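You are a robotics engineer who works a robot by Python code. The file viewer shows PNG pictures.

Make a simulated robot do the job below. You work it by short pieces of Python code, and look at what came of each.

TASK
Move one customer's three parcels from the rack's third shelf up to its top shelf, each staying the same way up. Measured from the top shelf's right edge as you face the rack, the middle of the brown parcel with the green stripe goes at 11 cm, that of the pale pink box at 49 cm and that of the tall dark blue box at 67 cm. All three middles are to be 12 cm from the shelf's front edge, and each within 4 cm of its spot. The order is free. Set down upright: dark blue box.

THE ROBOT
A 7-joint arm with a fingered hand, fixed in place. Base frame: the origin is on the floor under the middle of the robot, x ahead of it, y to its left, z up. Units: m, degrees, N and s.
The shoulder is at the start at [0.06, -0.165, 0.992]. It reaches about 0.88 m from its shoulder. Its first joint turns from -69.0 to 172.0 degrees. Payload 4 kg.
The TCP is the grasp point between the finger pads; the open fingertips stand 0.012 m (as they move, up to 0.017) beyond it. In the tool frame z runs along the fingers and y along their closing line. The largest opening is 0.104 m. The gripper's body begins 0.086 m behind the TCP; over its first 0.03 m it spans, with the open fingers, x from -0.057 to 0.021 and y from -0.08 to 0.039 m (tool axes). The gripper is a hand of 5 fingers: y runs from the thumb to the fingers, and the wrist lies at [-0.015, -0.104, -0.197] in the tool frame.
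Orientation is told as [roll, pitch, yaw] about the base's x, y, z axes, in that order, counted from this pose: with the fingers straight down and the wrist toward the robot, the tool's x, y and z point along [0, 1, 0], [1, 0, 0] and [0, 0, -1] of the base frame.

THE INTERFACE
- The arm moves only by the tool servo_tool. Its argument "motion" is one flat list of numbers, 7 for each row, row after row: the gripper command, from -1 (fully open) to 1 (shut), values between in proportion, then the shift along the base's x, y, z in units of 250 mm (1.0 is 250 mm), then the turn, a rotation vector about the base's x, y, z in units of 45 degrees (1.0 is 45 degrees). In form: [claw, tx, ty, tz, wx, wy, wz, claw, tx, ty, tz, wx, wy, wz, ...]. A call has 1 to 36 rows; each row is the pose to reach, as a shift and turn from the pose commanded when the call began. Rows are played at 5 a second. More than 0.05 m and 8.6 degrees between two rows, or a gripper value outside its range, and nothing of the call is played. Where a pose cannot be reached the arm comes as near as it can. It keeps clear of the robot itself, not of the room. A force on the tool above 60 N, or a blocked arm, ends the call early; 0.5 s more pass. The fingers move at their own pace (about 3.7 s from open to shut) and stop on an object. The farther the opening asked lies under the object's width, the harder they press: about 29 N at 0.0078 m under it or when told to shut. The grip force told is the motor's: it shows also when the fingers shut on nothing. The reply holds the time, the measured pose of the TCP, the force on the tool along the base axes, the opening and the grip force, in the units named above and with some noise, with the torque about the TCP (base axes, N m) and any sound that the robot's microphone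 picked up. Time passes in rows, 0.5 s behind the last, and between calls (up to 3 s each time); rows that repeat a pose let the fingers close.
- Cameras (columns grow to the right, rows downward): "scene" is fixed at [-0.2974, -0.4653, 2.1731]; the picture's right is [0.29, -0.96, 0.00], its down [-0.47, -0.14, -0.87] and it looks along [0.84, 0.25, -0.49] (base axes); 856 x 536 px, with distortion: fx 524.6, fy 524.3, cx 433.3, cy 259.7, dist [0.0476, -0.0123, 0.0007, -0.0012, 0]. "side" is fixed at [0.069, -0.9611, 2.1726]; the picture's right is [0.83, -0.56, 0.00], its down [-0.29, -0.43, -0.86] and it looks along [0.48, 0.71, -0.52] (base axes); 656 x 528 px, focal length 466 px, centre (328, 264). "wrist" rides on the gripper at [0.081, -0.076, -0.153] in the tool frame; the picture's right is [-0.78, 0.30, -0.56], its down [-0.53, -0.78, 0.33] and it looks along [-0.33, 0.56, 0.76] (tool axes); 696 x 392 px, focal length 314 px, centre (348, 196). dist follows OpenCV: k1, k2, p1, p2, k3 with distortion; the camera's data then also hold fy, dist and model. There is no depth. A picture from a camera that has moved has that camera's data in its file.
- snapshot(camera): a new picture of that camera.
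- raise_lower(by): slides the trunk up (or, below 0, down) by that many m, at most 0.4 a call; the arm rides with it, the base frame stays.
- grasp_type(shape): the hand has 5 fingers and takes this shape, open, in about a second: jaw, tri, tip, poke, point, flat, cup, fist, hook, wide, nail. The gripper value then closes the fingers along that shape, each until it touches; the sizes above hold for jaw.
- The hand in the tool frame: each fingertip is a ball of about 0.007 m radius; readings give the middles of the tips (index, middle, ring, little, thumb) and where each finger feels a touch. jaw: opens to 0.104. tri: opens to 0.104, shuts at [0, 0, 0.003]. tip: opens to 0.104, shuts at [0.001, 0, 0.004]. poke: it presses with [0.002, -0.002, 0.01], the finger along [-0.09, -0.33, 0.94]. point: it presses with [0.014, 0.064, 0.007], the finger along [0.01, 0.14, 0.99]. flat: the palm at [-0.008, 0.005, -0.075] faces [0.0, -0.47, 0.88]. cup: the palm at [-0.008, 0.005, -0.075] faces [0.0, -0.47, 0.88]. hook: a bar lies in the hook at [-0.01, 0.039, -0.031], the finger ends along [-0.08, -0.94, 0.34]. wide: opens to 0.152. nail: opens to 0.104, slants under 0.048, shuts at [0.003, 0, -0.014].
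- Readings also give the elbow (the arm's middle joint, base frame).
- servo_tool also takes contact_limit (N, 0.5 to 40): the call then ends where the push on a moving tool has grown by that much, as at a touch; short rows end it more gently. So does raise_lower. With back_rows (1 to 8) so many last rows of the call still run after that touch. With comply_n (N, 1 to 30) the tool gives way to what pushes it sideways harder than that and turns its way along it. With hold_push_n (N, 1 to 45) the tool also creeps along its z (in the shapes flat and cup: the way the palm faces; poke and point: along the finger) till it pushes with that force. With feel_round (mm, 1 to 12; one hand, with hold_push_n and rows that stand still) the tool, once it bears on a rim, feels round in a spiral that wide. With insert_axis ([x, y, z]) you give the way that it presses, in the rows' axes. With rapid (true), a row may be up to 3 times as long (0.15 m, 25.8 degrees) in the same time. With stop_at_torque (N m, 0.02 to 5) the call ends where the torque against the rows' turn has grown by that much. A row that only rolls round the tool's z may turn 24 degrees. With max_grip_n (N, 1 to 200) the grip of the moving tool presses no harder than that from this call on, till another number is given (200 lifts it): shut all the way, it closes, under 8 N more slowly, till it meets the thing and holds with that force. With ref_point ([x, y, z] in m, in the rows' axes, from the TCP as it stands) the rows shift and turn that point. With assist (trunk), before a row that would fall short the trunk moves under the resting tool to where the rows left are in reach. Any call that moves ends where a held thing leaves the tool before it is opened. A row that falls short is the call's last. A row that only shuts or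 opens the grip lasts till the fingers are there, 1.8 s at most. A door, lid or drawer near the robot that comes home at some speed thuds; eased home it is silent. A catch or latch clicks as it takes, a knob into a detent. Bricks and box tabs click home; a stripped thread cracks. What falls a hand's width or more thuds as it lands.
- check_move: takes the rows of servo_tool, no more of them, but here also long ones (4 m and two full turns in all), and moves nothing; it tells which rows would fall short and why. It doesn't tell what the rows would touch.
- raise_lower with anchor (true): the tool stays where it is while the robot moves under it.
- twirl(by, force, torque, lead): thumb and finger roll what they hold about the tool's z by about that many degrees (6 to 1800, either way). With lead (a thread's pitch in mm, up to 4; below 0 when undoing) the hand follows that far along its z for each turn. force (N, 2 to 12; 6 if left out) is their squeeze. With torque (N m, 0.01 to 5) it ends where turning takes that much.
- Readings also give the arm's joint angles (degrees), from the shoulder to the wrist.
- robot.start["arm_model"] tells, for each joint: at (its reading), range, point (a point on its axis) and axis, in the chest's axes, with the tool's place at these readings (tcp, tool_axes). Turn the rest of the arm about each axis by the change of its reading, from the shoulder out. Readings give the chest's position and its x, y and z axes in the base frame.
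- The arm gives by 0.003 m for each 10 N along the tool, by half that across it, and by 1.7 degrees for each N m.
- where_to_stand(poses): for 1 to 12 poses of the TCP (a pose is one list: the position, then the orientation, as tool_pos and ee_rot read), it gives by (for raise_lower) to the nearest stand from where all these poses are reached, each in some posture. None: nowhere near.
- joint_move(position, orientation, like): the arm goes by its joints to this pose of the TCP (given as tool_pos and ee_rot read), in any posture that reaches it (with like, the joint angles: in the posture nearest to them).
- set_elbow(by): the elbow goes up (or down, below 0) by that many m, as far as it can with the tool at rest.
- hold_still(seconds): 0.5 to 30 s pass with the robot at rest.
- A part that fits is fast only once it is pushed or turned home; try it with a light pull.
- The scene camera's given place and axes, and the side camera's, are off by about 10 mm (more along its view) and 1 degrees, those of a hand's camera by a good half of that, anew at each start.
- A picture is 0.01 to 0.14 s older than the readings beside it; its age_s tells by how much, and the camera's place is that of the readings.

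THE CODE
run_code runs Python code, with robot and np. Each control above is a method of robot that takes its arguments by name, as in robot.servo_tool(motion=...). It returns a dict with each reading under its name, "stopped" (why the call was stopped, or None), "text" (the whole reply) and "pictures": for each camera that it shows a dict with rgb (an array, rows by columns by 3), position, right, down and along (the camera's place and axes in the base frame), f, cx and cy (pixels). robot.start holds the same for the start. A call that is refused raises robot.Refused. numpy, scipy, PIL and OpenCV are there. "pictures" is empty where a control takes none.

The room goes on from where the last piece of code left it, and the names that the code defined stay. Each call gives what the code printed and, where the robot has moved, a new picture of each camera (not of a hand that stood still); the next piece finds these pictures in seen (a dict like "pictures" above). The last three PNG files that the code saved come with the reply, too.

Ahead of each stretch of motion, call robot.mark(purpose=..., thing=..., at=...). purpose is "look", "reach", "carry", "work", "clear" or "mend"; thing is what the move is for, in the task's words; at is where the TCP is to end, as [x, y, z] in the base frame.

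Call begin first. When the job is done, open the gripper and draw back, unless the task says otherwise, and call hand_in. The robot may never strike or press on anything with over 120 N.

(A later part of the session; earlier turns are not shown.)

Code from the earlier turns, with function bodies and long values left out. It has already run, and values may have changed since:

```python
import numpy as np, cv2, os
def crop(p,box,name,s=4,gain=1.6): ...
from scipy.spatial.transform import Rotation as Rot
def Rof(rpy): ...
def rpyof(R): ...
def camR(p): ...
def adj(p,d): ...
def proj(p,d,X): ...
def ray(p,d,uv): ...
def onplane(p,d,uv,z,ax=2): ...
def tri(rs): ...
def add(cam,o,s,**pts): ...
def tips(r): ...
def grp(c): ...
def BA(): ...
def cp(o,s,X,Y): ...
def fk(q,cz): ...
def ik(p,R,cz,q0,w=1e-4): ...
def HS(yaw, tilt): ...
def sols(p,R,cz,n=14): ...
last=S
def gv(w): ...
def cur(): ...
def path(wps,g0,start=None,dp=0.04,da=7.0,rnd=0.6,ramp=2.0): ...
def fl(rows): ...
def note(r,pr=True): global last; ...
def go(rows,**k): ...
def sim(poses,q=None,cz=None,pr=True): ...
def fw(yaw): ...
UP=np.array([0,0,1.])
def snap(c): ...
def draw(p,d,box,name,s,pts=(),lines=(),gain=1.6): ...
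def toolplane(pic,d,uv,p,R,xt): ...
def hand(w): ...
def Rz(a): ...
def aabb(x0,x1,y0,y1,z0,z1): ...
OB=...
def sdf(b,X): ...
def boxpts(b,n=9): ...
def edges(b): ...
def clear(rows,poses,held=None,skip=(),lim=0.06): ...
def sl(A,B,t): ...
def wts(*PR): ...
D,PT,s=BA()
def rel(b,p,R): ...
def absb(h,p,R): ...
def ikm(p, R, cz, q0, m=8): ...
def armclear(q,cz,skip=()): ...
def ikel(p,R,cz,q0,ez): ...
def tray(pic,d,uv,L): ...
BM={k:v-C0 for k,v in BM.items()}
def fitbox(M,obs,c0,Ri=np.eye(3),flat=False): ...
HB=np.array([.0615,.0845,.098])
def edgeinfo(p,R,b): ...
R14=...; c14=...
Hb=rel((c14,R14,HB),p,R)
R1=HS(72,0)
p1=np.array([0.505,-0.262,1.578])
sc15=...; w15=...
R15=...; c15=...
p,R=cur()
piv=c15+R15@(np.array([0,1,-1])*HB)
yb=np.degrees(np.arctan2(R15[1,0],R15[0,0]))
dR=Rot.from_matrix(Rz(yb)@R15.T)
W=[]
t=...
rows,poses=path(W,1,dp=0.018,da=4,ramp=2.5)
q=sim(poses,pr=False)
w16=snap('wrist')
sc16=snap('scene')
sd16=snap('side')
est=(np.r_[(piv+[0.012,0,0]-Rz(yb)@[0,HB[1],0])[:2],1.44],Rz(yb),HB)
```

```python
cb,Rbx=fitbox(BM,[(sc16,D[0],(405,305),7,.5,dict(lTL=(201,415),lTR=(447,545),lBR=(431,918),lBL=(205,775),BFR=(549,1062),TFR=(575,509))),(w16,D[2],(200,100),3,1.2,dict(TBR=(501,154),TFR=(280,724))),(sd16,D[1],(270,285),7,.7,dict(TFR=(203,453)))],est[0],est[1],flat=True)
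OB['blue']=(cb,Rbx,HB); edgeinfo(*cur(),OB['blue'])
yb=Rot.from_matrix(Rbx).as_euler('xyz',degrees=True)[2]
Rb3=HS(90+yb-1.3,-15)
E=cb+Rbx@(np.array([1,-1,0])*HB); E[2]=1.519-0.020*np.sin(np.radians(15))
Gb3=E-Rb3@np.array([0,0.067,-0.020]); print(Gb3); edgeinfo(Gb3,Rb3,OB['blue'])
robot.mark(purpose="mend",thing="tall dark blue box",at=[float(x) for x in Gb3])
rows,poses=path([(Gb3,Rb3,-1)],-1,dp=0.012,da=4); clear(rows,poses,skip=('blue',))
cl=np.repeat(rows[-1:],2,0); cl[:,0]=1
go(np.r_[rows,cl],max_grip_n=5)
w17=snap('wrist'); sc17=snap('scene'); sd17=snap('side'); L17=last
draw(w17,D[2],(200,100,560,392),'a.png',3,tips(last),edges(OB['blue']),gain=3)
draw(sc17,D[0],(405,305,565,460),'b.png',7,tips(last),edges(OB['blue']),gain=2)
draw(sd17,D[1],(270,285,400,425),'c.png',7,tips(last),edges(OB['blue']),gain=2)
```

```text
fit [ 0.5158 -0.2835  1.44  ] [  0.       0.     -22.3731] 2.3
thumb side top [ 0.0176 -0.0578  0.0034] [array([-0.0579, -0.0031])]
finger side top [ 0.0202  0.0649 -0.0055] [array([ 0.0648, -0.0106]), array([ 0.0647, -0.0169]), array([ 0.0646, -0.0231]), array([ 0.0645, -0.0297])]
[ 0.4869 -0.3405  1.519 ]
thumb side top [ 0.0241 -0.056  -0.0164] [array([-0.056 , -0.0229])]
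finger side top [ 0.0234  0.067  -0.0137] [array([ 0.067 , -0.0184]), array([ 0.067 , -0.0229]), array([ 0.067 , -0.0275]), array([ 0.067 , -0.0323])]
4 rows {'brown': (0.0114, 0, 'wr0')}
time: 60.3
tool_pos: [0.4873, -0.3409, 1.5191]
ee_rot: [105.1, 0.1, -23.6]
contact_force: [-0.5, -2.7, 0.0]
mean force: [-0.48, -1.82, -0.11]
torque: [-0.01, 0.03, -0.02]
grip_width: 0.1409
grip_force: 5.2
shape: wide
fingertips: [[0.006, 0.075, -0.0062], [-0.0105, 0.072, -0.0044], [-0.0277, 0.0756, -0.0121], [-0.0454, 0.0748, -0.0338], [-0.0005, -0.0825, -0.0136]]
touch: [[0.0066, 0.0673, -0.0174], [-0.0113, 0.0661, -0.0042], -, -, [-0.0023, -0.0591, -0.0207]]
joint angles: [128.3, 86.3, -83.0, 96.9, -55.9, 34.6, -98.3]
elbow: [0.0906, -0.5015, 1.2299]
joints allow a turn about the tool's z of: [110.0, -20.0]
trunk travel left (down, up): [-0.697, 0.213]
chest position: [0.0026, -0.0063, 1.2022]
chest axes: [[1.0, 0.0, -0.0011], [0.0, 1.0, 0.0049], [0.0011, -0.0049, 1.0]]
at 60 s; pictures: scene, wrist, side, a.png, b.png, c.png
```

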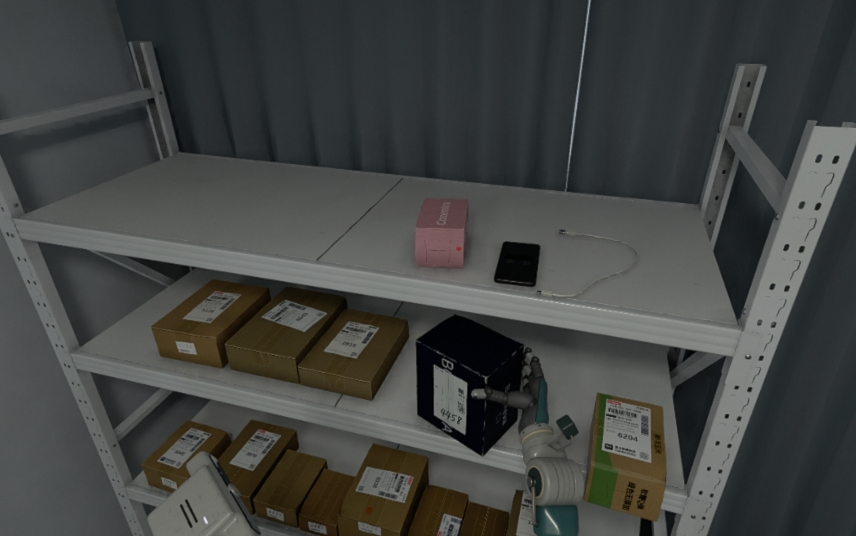

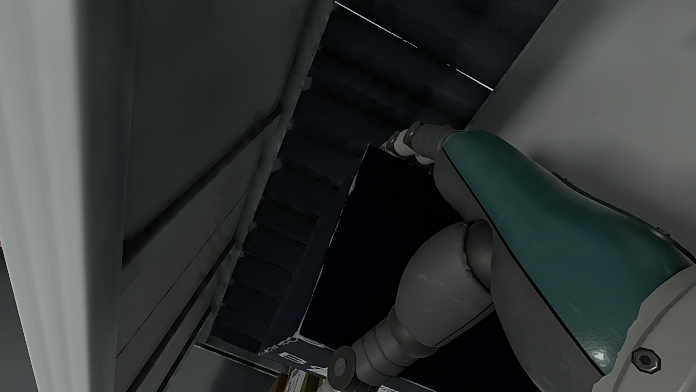

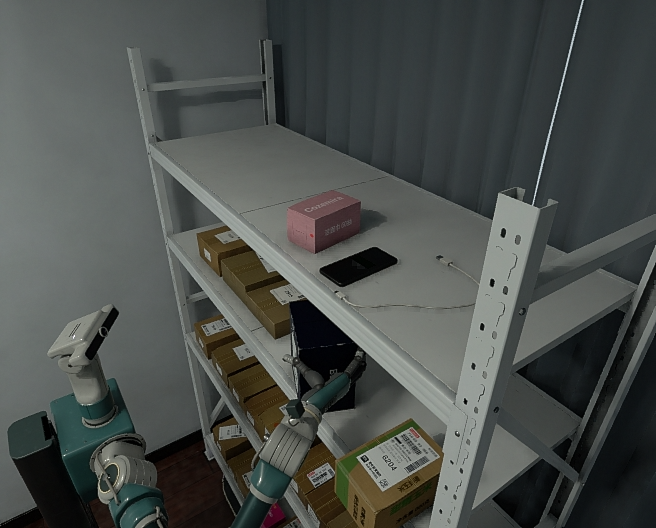

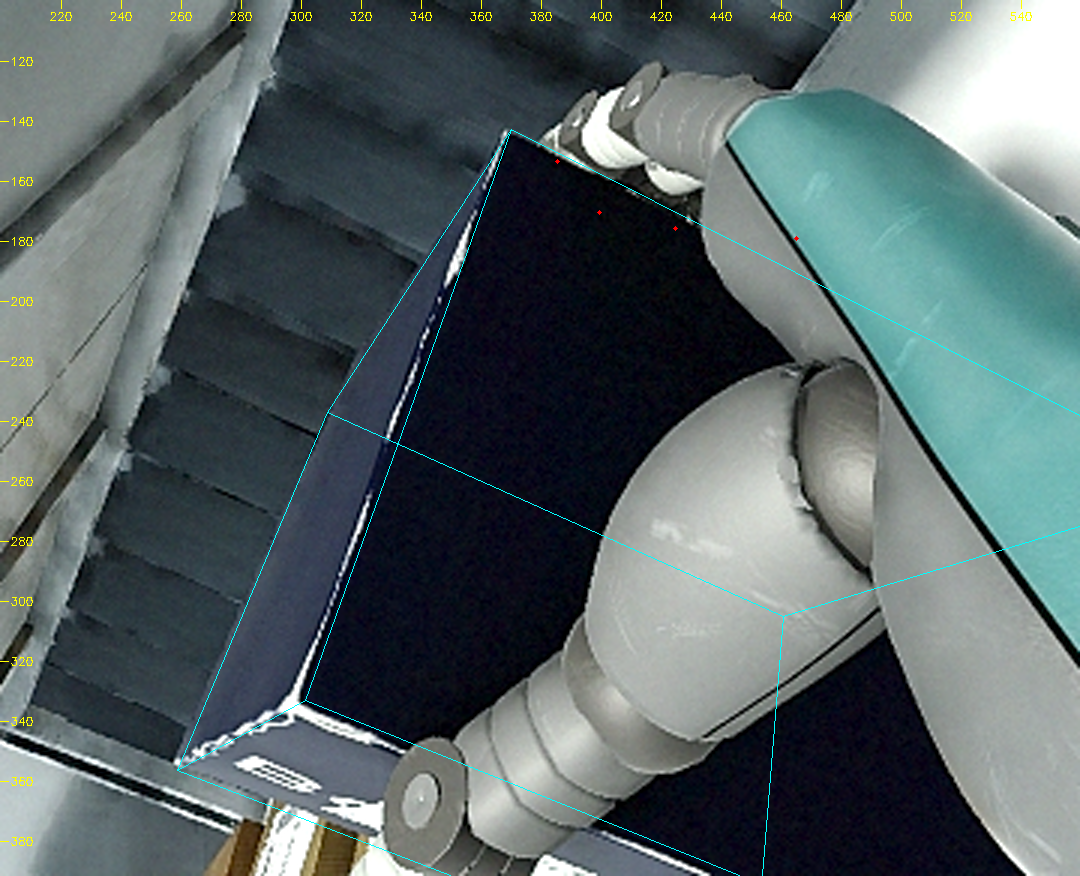

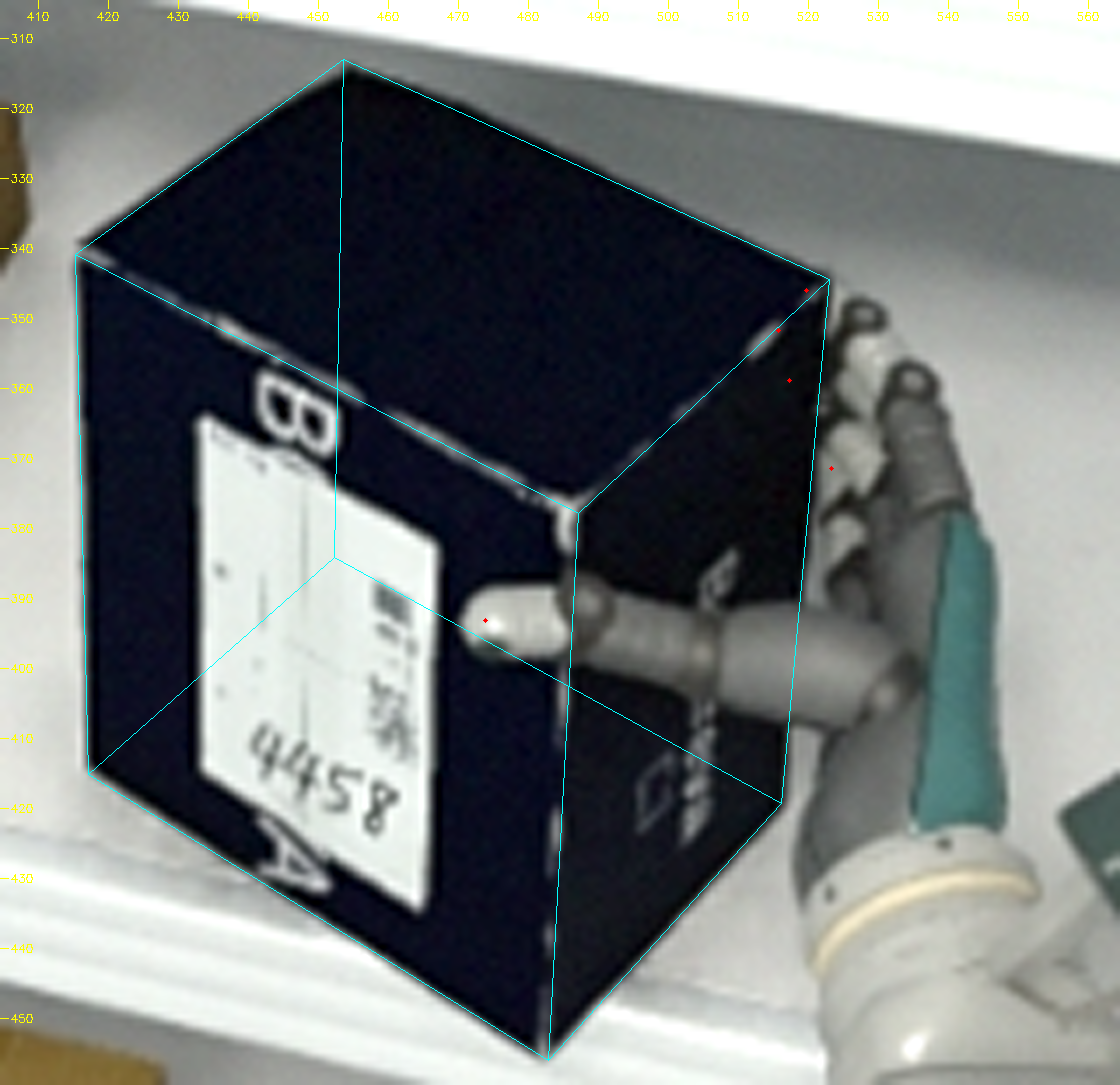

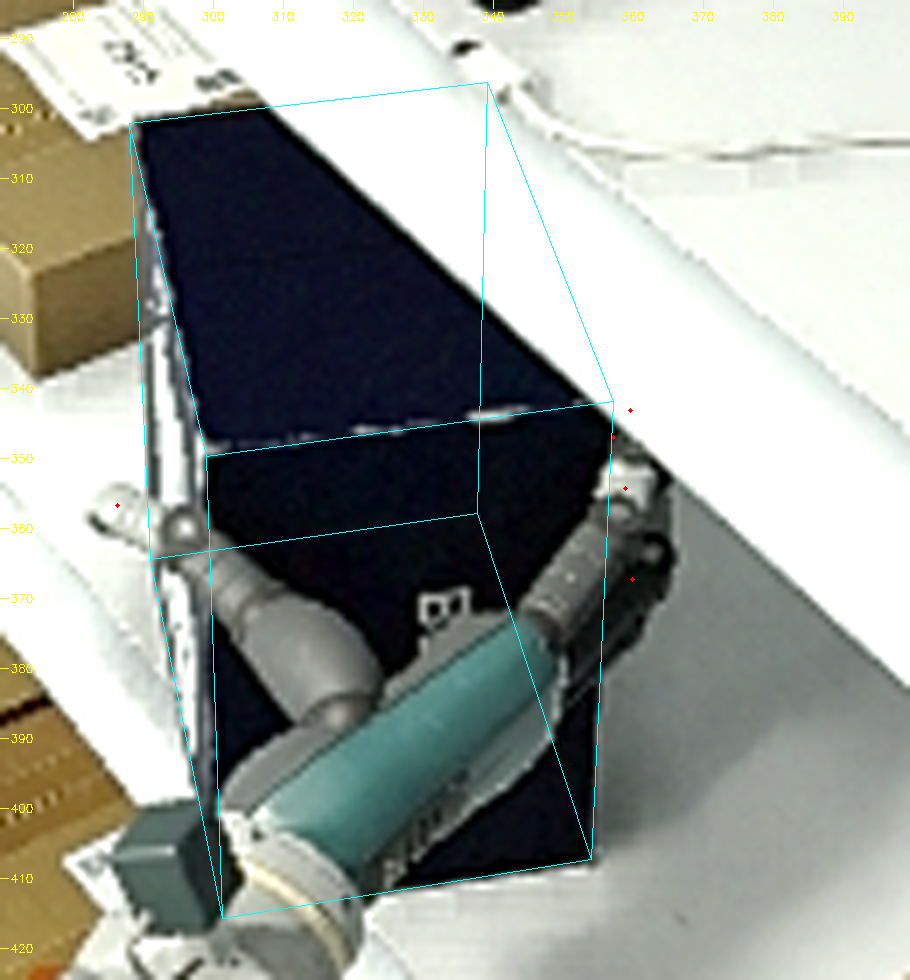

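```python
p,R=cur()
Rb4=Rz(2.5)@R; Gb4=p+R@np.array([0,-0.005,-0.002])
robot.mark(purpose="mend",thing="tall dark blue box",at=[float(x) for x in Gb4])
rows,poses=path([(Gb4,Rb4,-1)],-1,dp=0.012,da=4,ramp=1)
cl=np.repeat(rows[-1:],3,0); cl[:,0]=1
go(np.r_[[[-1,0,0,0,0,0,0]],rows,cl],max_grip_n=5)
w18=snap('wrist'); sc18=snap('scene'); sd18=snap('side'); L18=last
draw(w18,D[2],(200,100,560,392),'a.png',3,tips(last),edges(OB['blue']),gain=3)
draw(sc18,D[0],(405,305,565,460),'b.png',7,tips(last),edges(OB['blue']),gain=2)
draw(sd18,D[1],(270,285,400,425),'c.png',7,tips(last),edges(OB['blue']),gain=2)
```

```text
time: 64.7
tool_pos: [0.4816, -0.3416, 1.5182]
ee_rot: [105.0, 0.1, -21.1]
contact_force: [0.4, -1.0, 0.2]
mean force: [0.54, -0.66, 0.06]
torque: [0.01, 0.0, -0.01]
grip_width: 0.1364
grip_force: 4.9
shape: wide
fingertips: [[0.0048, 0.0748, -0.0086], [-0.0111, 0.0743, -0.0066], [-0.0266, 0.0763, -0.0099], [-0.0452, 0.0761, -0.0364], [0.0015, -0.0721, -0.0059]]
touch: [-, [-0.0102, 0.0682, -0.0048], [-0.0287, 0.0662, -0.0302], -, [-0.0015, -0.0588, -0.0147]]
joint angles: [127.7, 86.4, -82.4, 95.8, -50.7, 36.1, -102.7]
elbow: [0.0906, -0.5015, 1.2299]
joints allow a turn about the tool's z of: [110.0, -20.0]
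trunk travel left (down, up): [-0.697, 0.213]
chest position: [0.003, -0.0058, 1.2022]
chest axes: [[1.0, 0.0, -0.0015], [0.0001, 1.0, 0.0045], [0.0015, -0.0045, 1.0]]
at 65 s; pictures: scene, wrist, side, a.png, b.png, c.png
```

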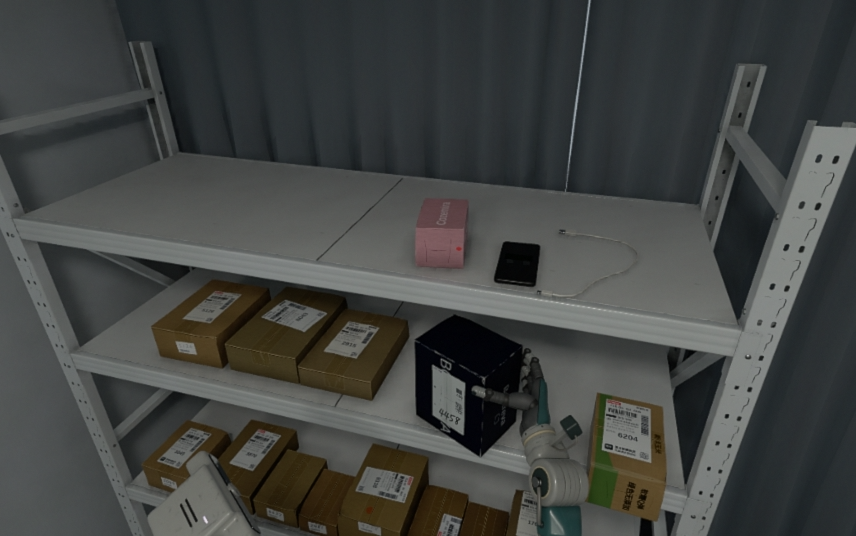

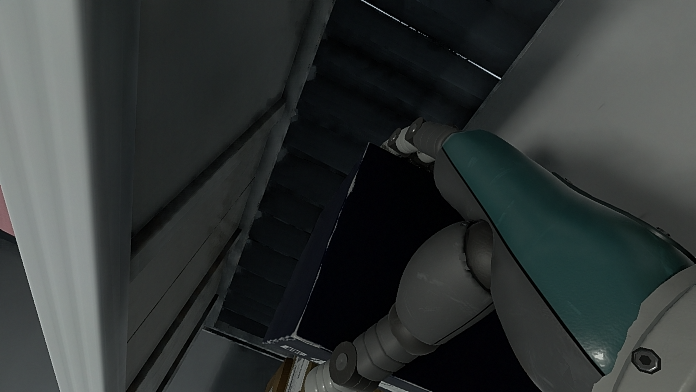

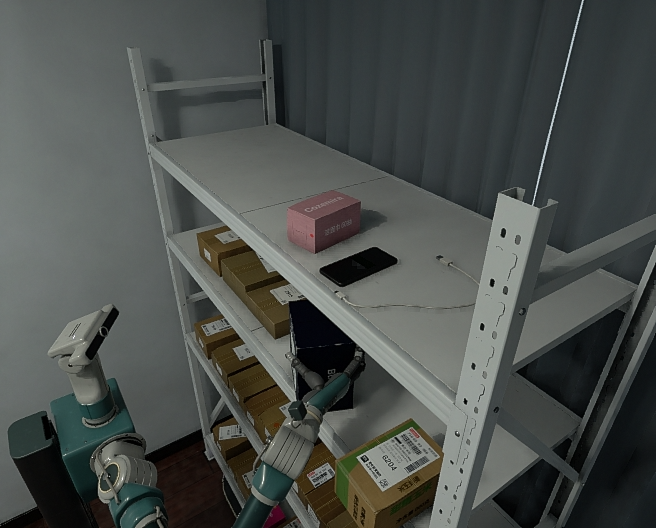

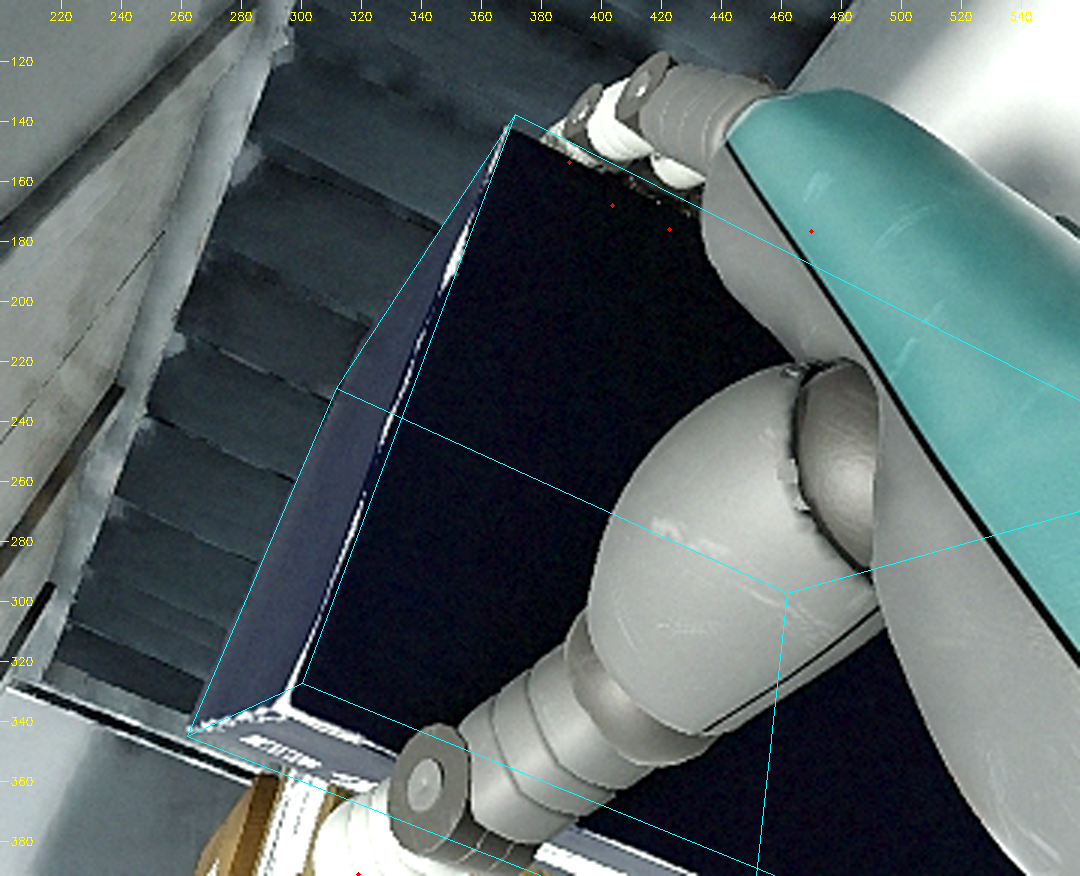

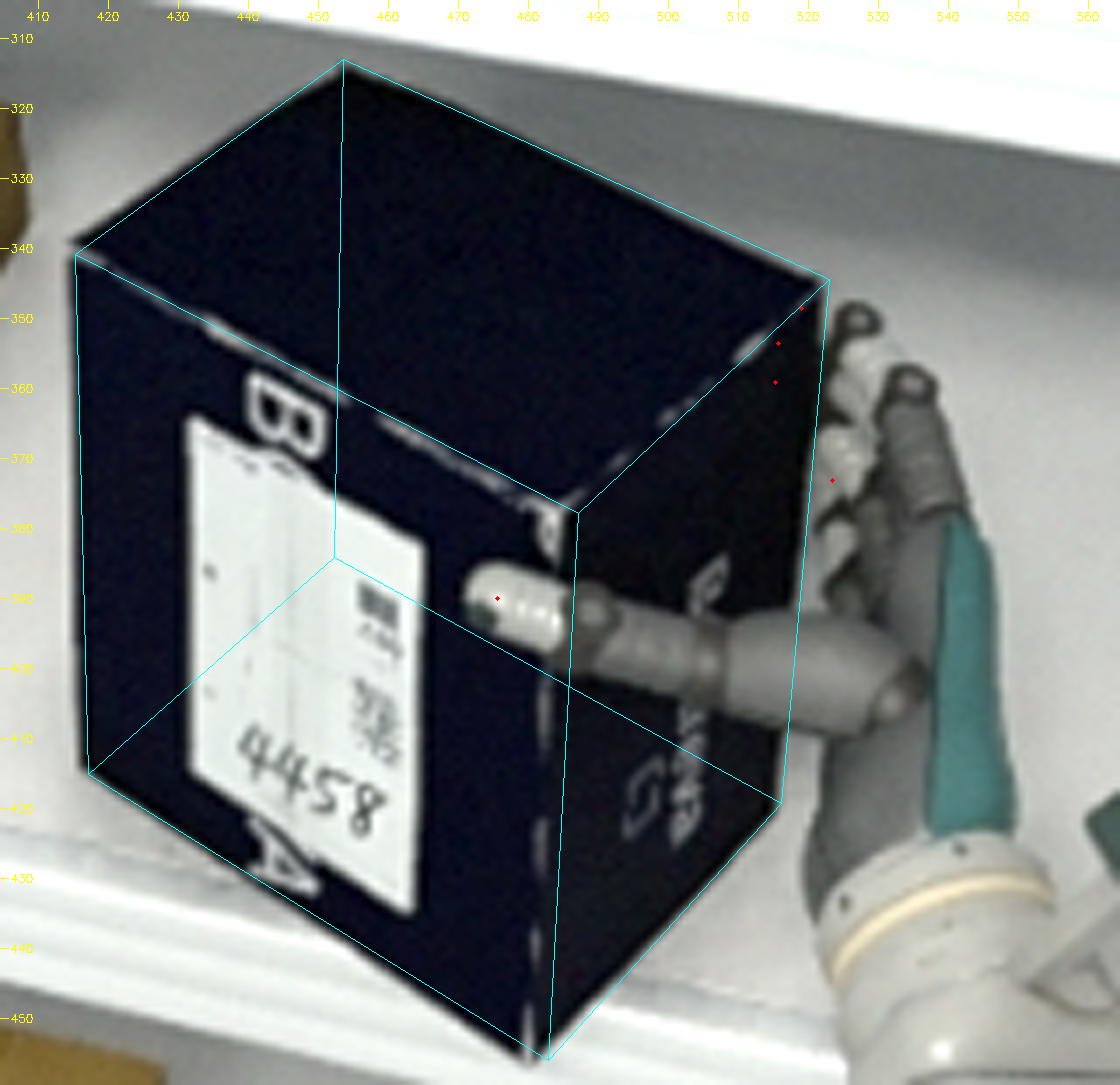

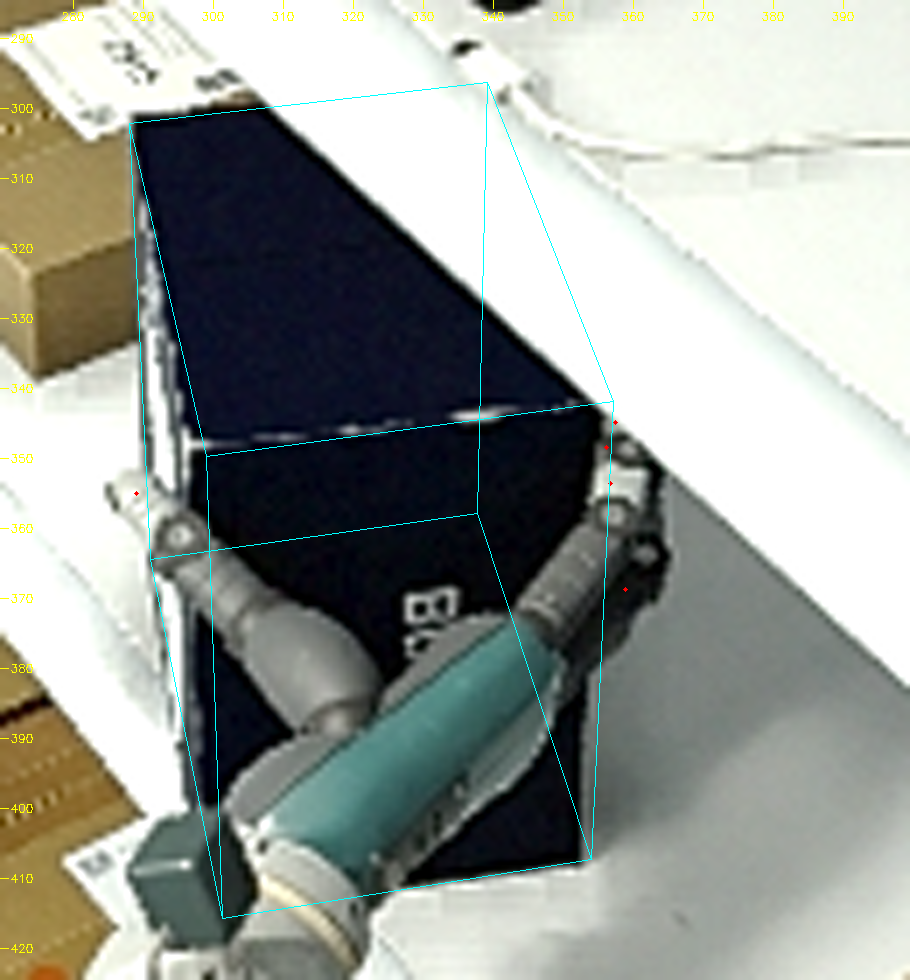

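```python
go(np.array([[1,0,0,0,0,0,0]]*3),max_grip_n=22)
w19=snap('wrist'); sc19=snap('scene'); sd19=snap('side'); L19=last
draw(w19,D[2],(200,100,560,392),'a.png',3,tips(last),edges(OB['blue']),gain=3)
draw(sc19,D[0],(405,305,565,460),'b.png',7,tips(last),edges(OB['blue']),gain=2)
draw(sd19,D[1],(270,285,400,425),'c.png',7,tips(last),edges(OB['blue']),gain=2)
```

```text
time: 65.5
tool_pos: [0.4827, -0.3424, 1.5186]
ee_rot: [105.0, 0.1, -21.3]
contact_force: [0.6, -2.1, 0.0]
mean force: [0.99, -1.94, -0.05]
torque: [-0.08, 0.07, -0.11]
grip_width: 0.1341
grip_force: 8.9
shape: wide
fingertips: [[0.0059, 0.0732, -0.0067], [-0.0109, 0.0718, -0.0042], [-0.0272, 0.0744, -0.009], [-0.0436, 0.0728, -0.032], [0.0015, -0.0704, -0.0049]]
touch: [[0.0067, 0.0658, -0.0193], [-0.0106, 0.0676, -0.0042], [-0.0292, 0.0659, -0.0283], [-0.0444, 0.0657, -0.0324], [-0.0018, -0.0596, -0.0142]]
joint angles: [127.8, 86.4, -82.4, 95.9, -51.1, 36.2, -102.4]
elbow: [0.0906, -0.5015, 1.2299]
joints allow a turn about the tool's z of: [110.0, -20.0]
trunk travel left (down, up): [-0.697, 0.213]
chest position: [0.0032, -0.0063, 1.2022]
chest axes: [[1.0, -0.0001, -0.0017], [0.0001, 1.0, 0.0049], [0.0017, -0.0049, 1.0]]
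at 66 s; pictures: scene, wrist, side, a.png, b.png, c.png
```

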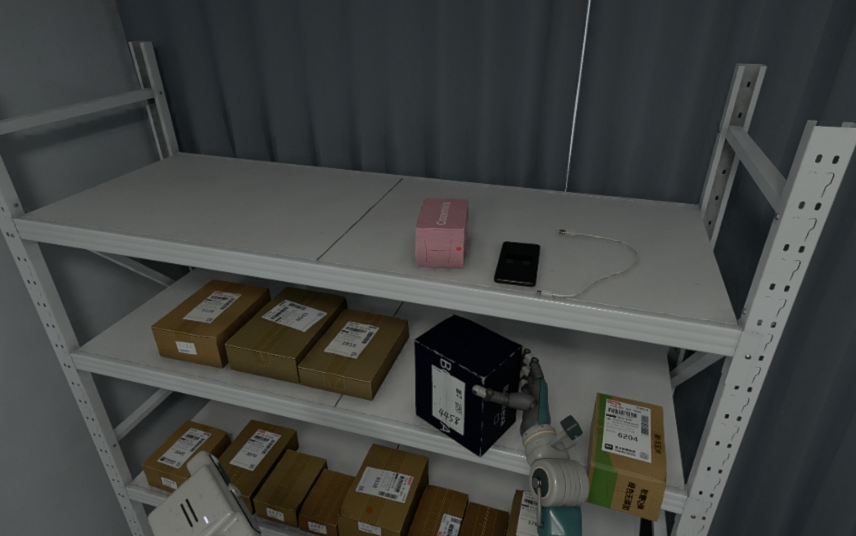

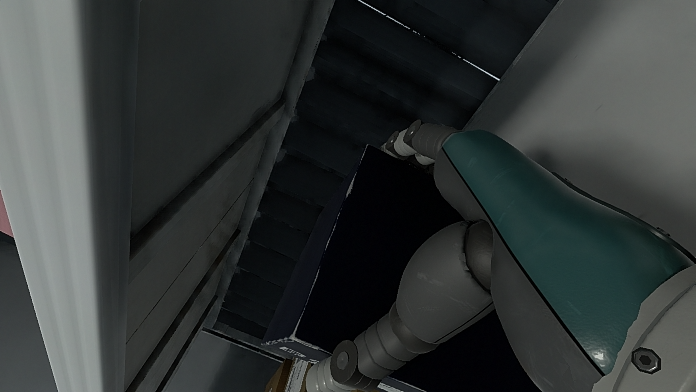

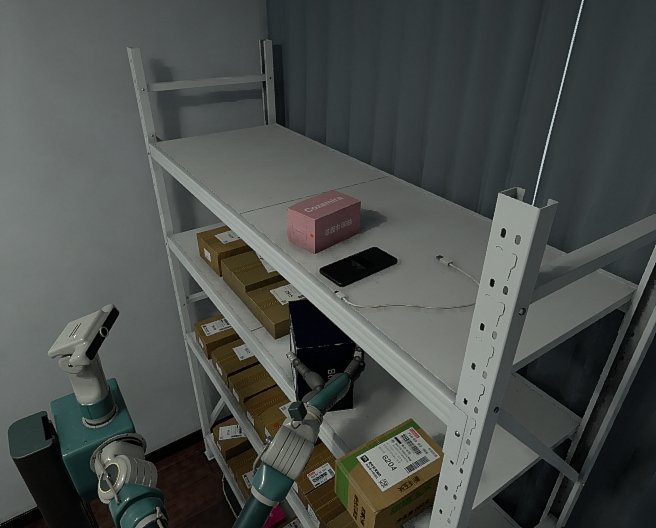

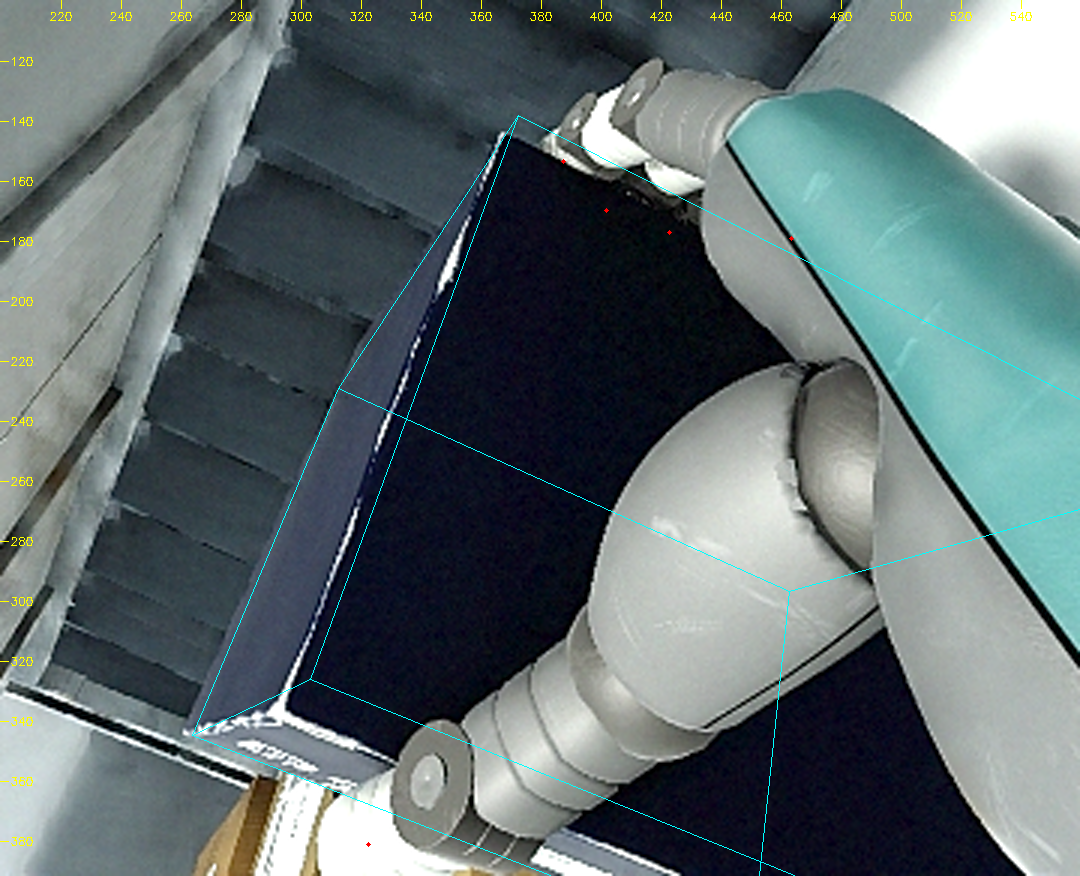

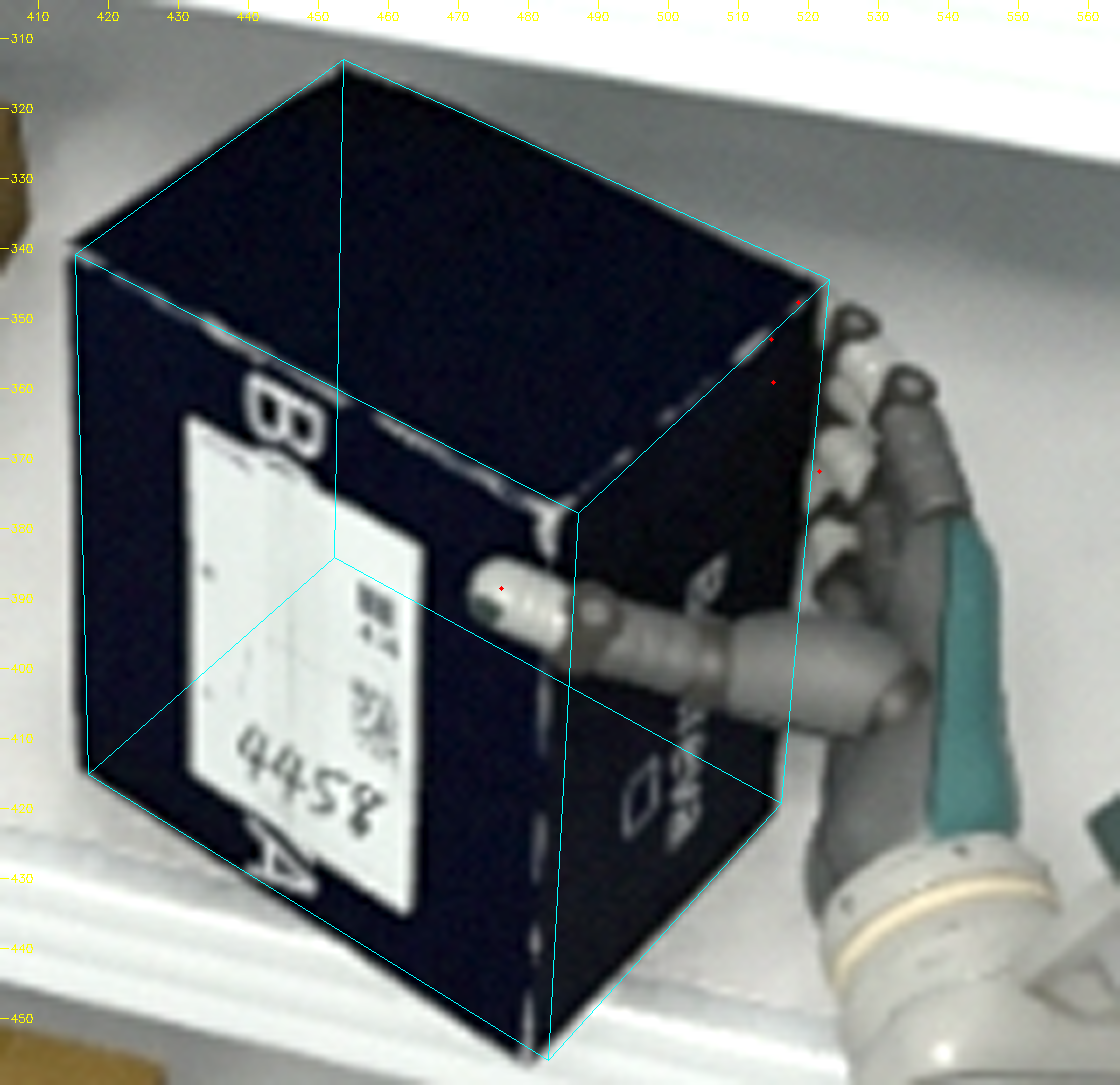

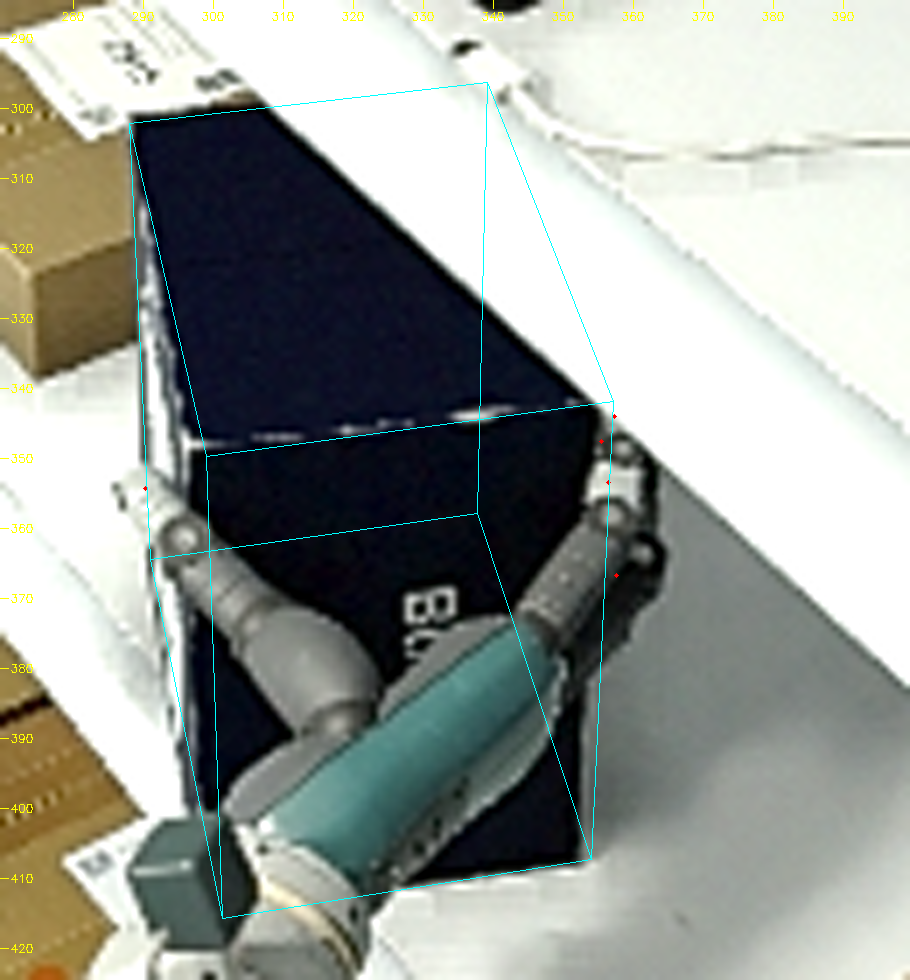

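```python
c19,R19=fitbox(BM,[(sc19,D[0],(405,305),7,.5,dict(lTL=(183,413),lTR=(425,547),lBR=(413,919),lBL=(188,773),BFR=(530,1066),TFR=(553,511))),(w19,D[2],(200,100),3,1.2,dict(TBR=(504,132),TFR=(280,712))),(sd19,D[1],(270,285),7,.7,dict(TFR=(186,444)))],cb,Rbx)
Hb=rel((c19,R19,HB),*cur()); edgeinfo(*cur(),(c19,R19,HB))
def brief(): print(last['time'],last['stopped'],'F',last.get('mean force',last['contact_force']),'M',last['torque'],'w',last['grip_width'],'grip',last['grip_force'],'\n tips',last['fingertips'],'\n touch',last.get('touch'))
robot.mark(purpose="carry",thing="tall dark blue box",at=[0.53,-0.09,1.876])
note(robot.hold_still(seconds=1.0),False); brief()
def thumbdepth():
    t=last.get('touch'); 
    try: return last['fingertips'][4][2]-t[4][2]
    except Exception as e: print('touch?',t); return None
print(thumbdepth())
p,R=cur(); b=absb(Hb,p,R); piv=b[0]+b[1]@(np.array([0,1,-1])*HB); axr=-b[1][:,0].copy(); axr[2]=0
W=[]
for t in (.25,.5,.75,1):
    Rt_=Rot.from_rotvec(axr*np.radians(27)*t).as_matrix(); W.append((piv+Rt_@(p-piv),Rt_@R,1))
W.append((W[-1][0]+[0,0,0.012],W[-1][1],1,.7))
rows,poses=path(W,1,dp=0.018,da=4,ramp=2.5); clear(rows,poses,skip=('blue',)); print(W[-1][0])
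if last['grip_force']>17:
    go(np.r_[rows,rows[-1:],rows[-1:]])
    w20=snap('wrist'); sc20=snap('scene'); sd20=snap('side'); L20=last
    draw(w20,D[2],(200,100,560,392),'a.png',3,tips(last),edges(absb(Hb,*cur())),gain=3)
    draw(sc20,D[0],(370,285,530,440),'b.png',7,tips(last),edges(absb(Hb,*cur())),gain=2)
```

```text
fit [ 0.512  -0.2797  1.4413] [ -0.1393   0.2917 -23.1214] 1.4
thumb side top [ 0.0238 -0.0591 -0.0073] [array([-0.0592, -0.0138])]
finger side top [ 0.0244  0.0638 -0.0112] [array([ 0.0638, -0.0162]), array([ 0.0637, -0.0208]), array([ 0.0636, -0.0254]), array([ 0.0636, -0.0302])]
66.5 None F [1.46, -2.19, 0.01] M [-0.1, 0.0, -0.19] w 0.1335 grip 9.9 
 tips [[0.0059, 0.0732, -0.0067], [-0.0109, 0.0718, -0.0042], [-0.0271, 0.075, -0.0094], [-0.0453, 0.0729, -0.0312], [0.0015, -0.0704, -0.0049]] 
 touch [[0.0067, 0.0663, -0.0196], [-0.0117, 0.0672, -0.0041], [-0.0296, 0.0662, -0.0276], [-0.0457, 0.066, -0.0338], [-0.0006, -0.0597, -0.014]]
0.0091
11 rows {'top': (0.036, 10, 'cam0'), 'beam': (0.0232, 10, 'p10'), 'brown': (0.0283, 0, 'wr0')}
[ 0.5206 -0.2535  1.5811]
at 67 s; pictures: scene, wrist, side
```

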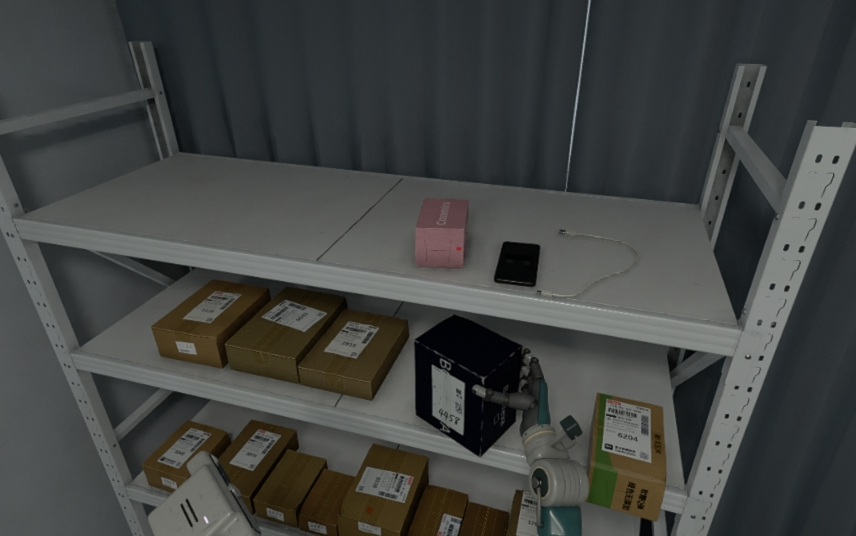

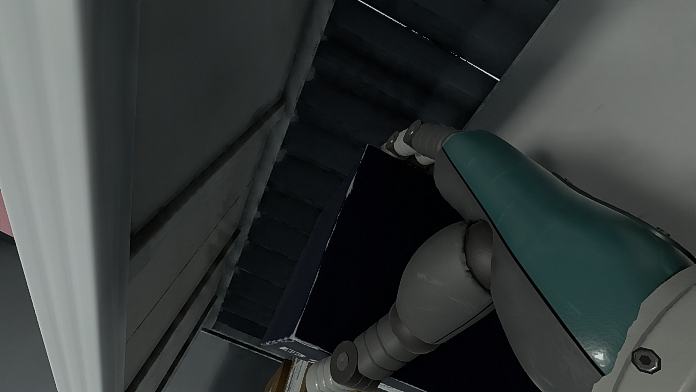

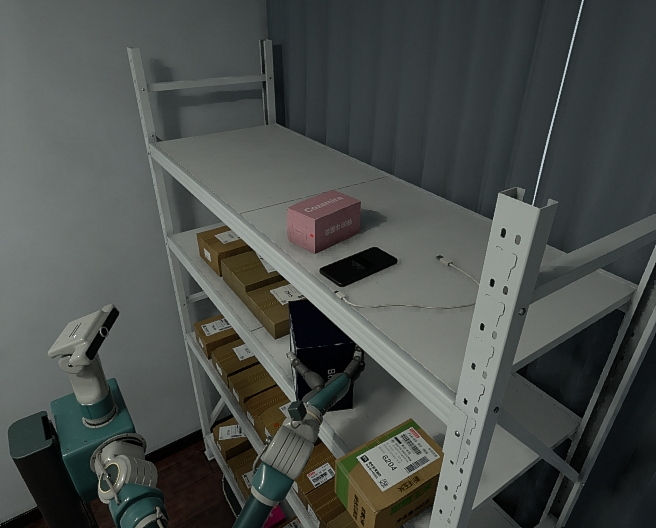

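```python
def arc(a): 
    Rt_=Rot.from_rotvec(axr*np.radians(a)).as_matrix(); return piv+Rt_@(p-piv)-0.003*fw(67),Rt_@R
rows,poses=path([(p-0.003*fw(67)+0.001*UP,R,1,.4),arc(5)+(1,)],1,dp=0.006,da=2,ramp=1.5)
note(robot.servo_tool(motion=fl(rows),max_grip_n=200),False); brief()
if last['grip_force']>17 and thumbdepth()>0.005:
    W=[arc(a)+(1,) for a in (12,20,27)]; W.append((W[-1][0]+[0,0,0.012],W[-1][1],1,.7))
    rows,poses=path(W,1,dp=0.018,da=4,ramp=2.5)
    note(robot.servo_tool(motion=fl(np.r_[rows,rows[-1:],rows[-1:]])),False); brief()
w20=snap('wrist'); sc20=snap('scene'); sd20=snap('side'); L20=last
draw(w20,D[2],(200,100,560,392),'a.png',3,tips(last),edges(absb(Hb,*cur())),gain=3)
draw(sc20,D[0],(370,285,530,440),'b.png',7,tips(last),edges(absb(Hb,*cur())),gain=2)
```

```text
68.4 None F [0.4, 0.3, -4.0] M [-0.02, 0.01, -0.14] w 0.1319 grip 25.5 
 tips [[0.0055, 0.0713, -0.0071], [-0.0123, 0.0717, -0.004], [-0.0281, 0.0726, -0.0089], [-0.0443, 0.0736, -0.0319], [0.0005, -0.0688, -0.0044]] 
 touch [[0.0053, 0.0664, -0.0159], [-0.0122, 0.067, -0.0025], [-0.0282, 0.0654, -0.0285], [-0.0459, 0.0663, -0.0318], [-0.0015, -0.0596, -0.0126]]
70.8 None F [-0.53, -0.15, -7.18] M [-0.2, 0.12, -0.03] w 0.1312 grip 29.6 
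 tips [[0.006, 0.071, -0.0061], [-0.0123, 0.0714, -0.0026], [-0.0274, 0.0722, -0.0083], [-0.0446, 0.0721, -0.0313], [-0.0002, -0.0668, -0.0035]] 
 touch [[0.0062, 0.0661, -0.0155], [-0.0117, 0.067, -0.0034], [-0.0289, 0.0653, -0.0264], [-0.045, 0.0658, -0.0312], [-0.0021, -0.0598, -0.0129]]
at 71 s; pictures: scene, wrist, side, a.png, b.png
```

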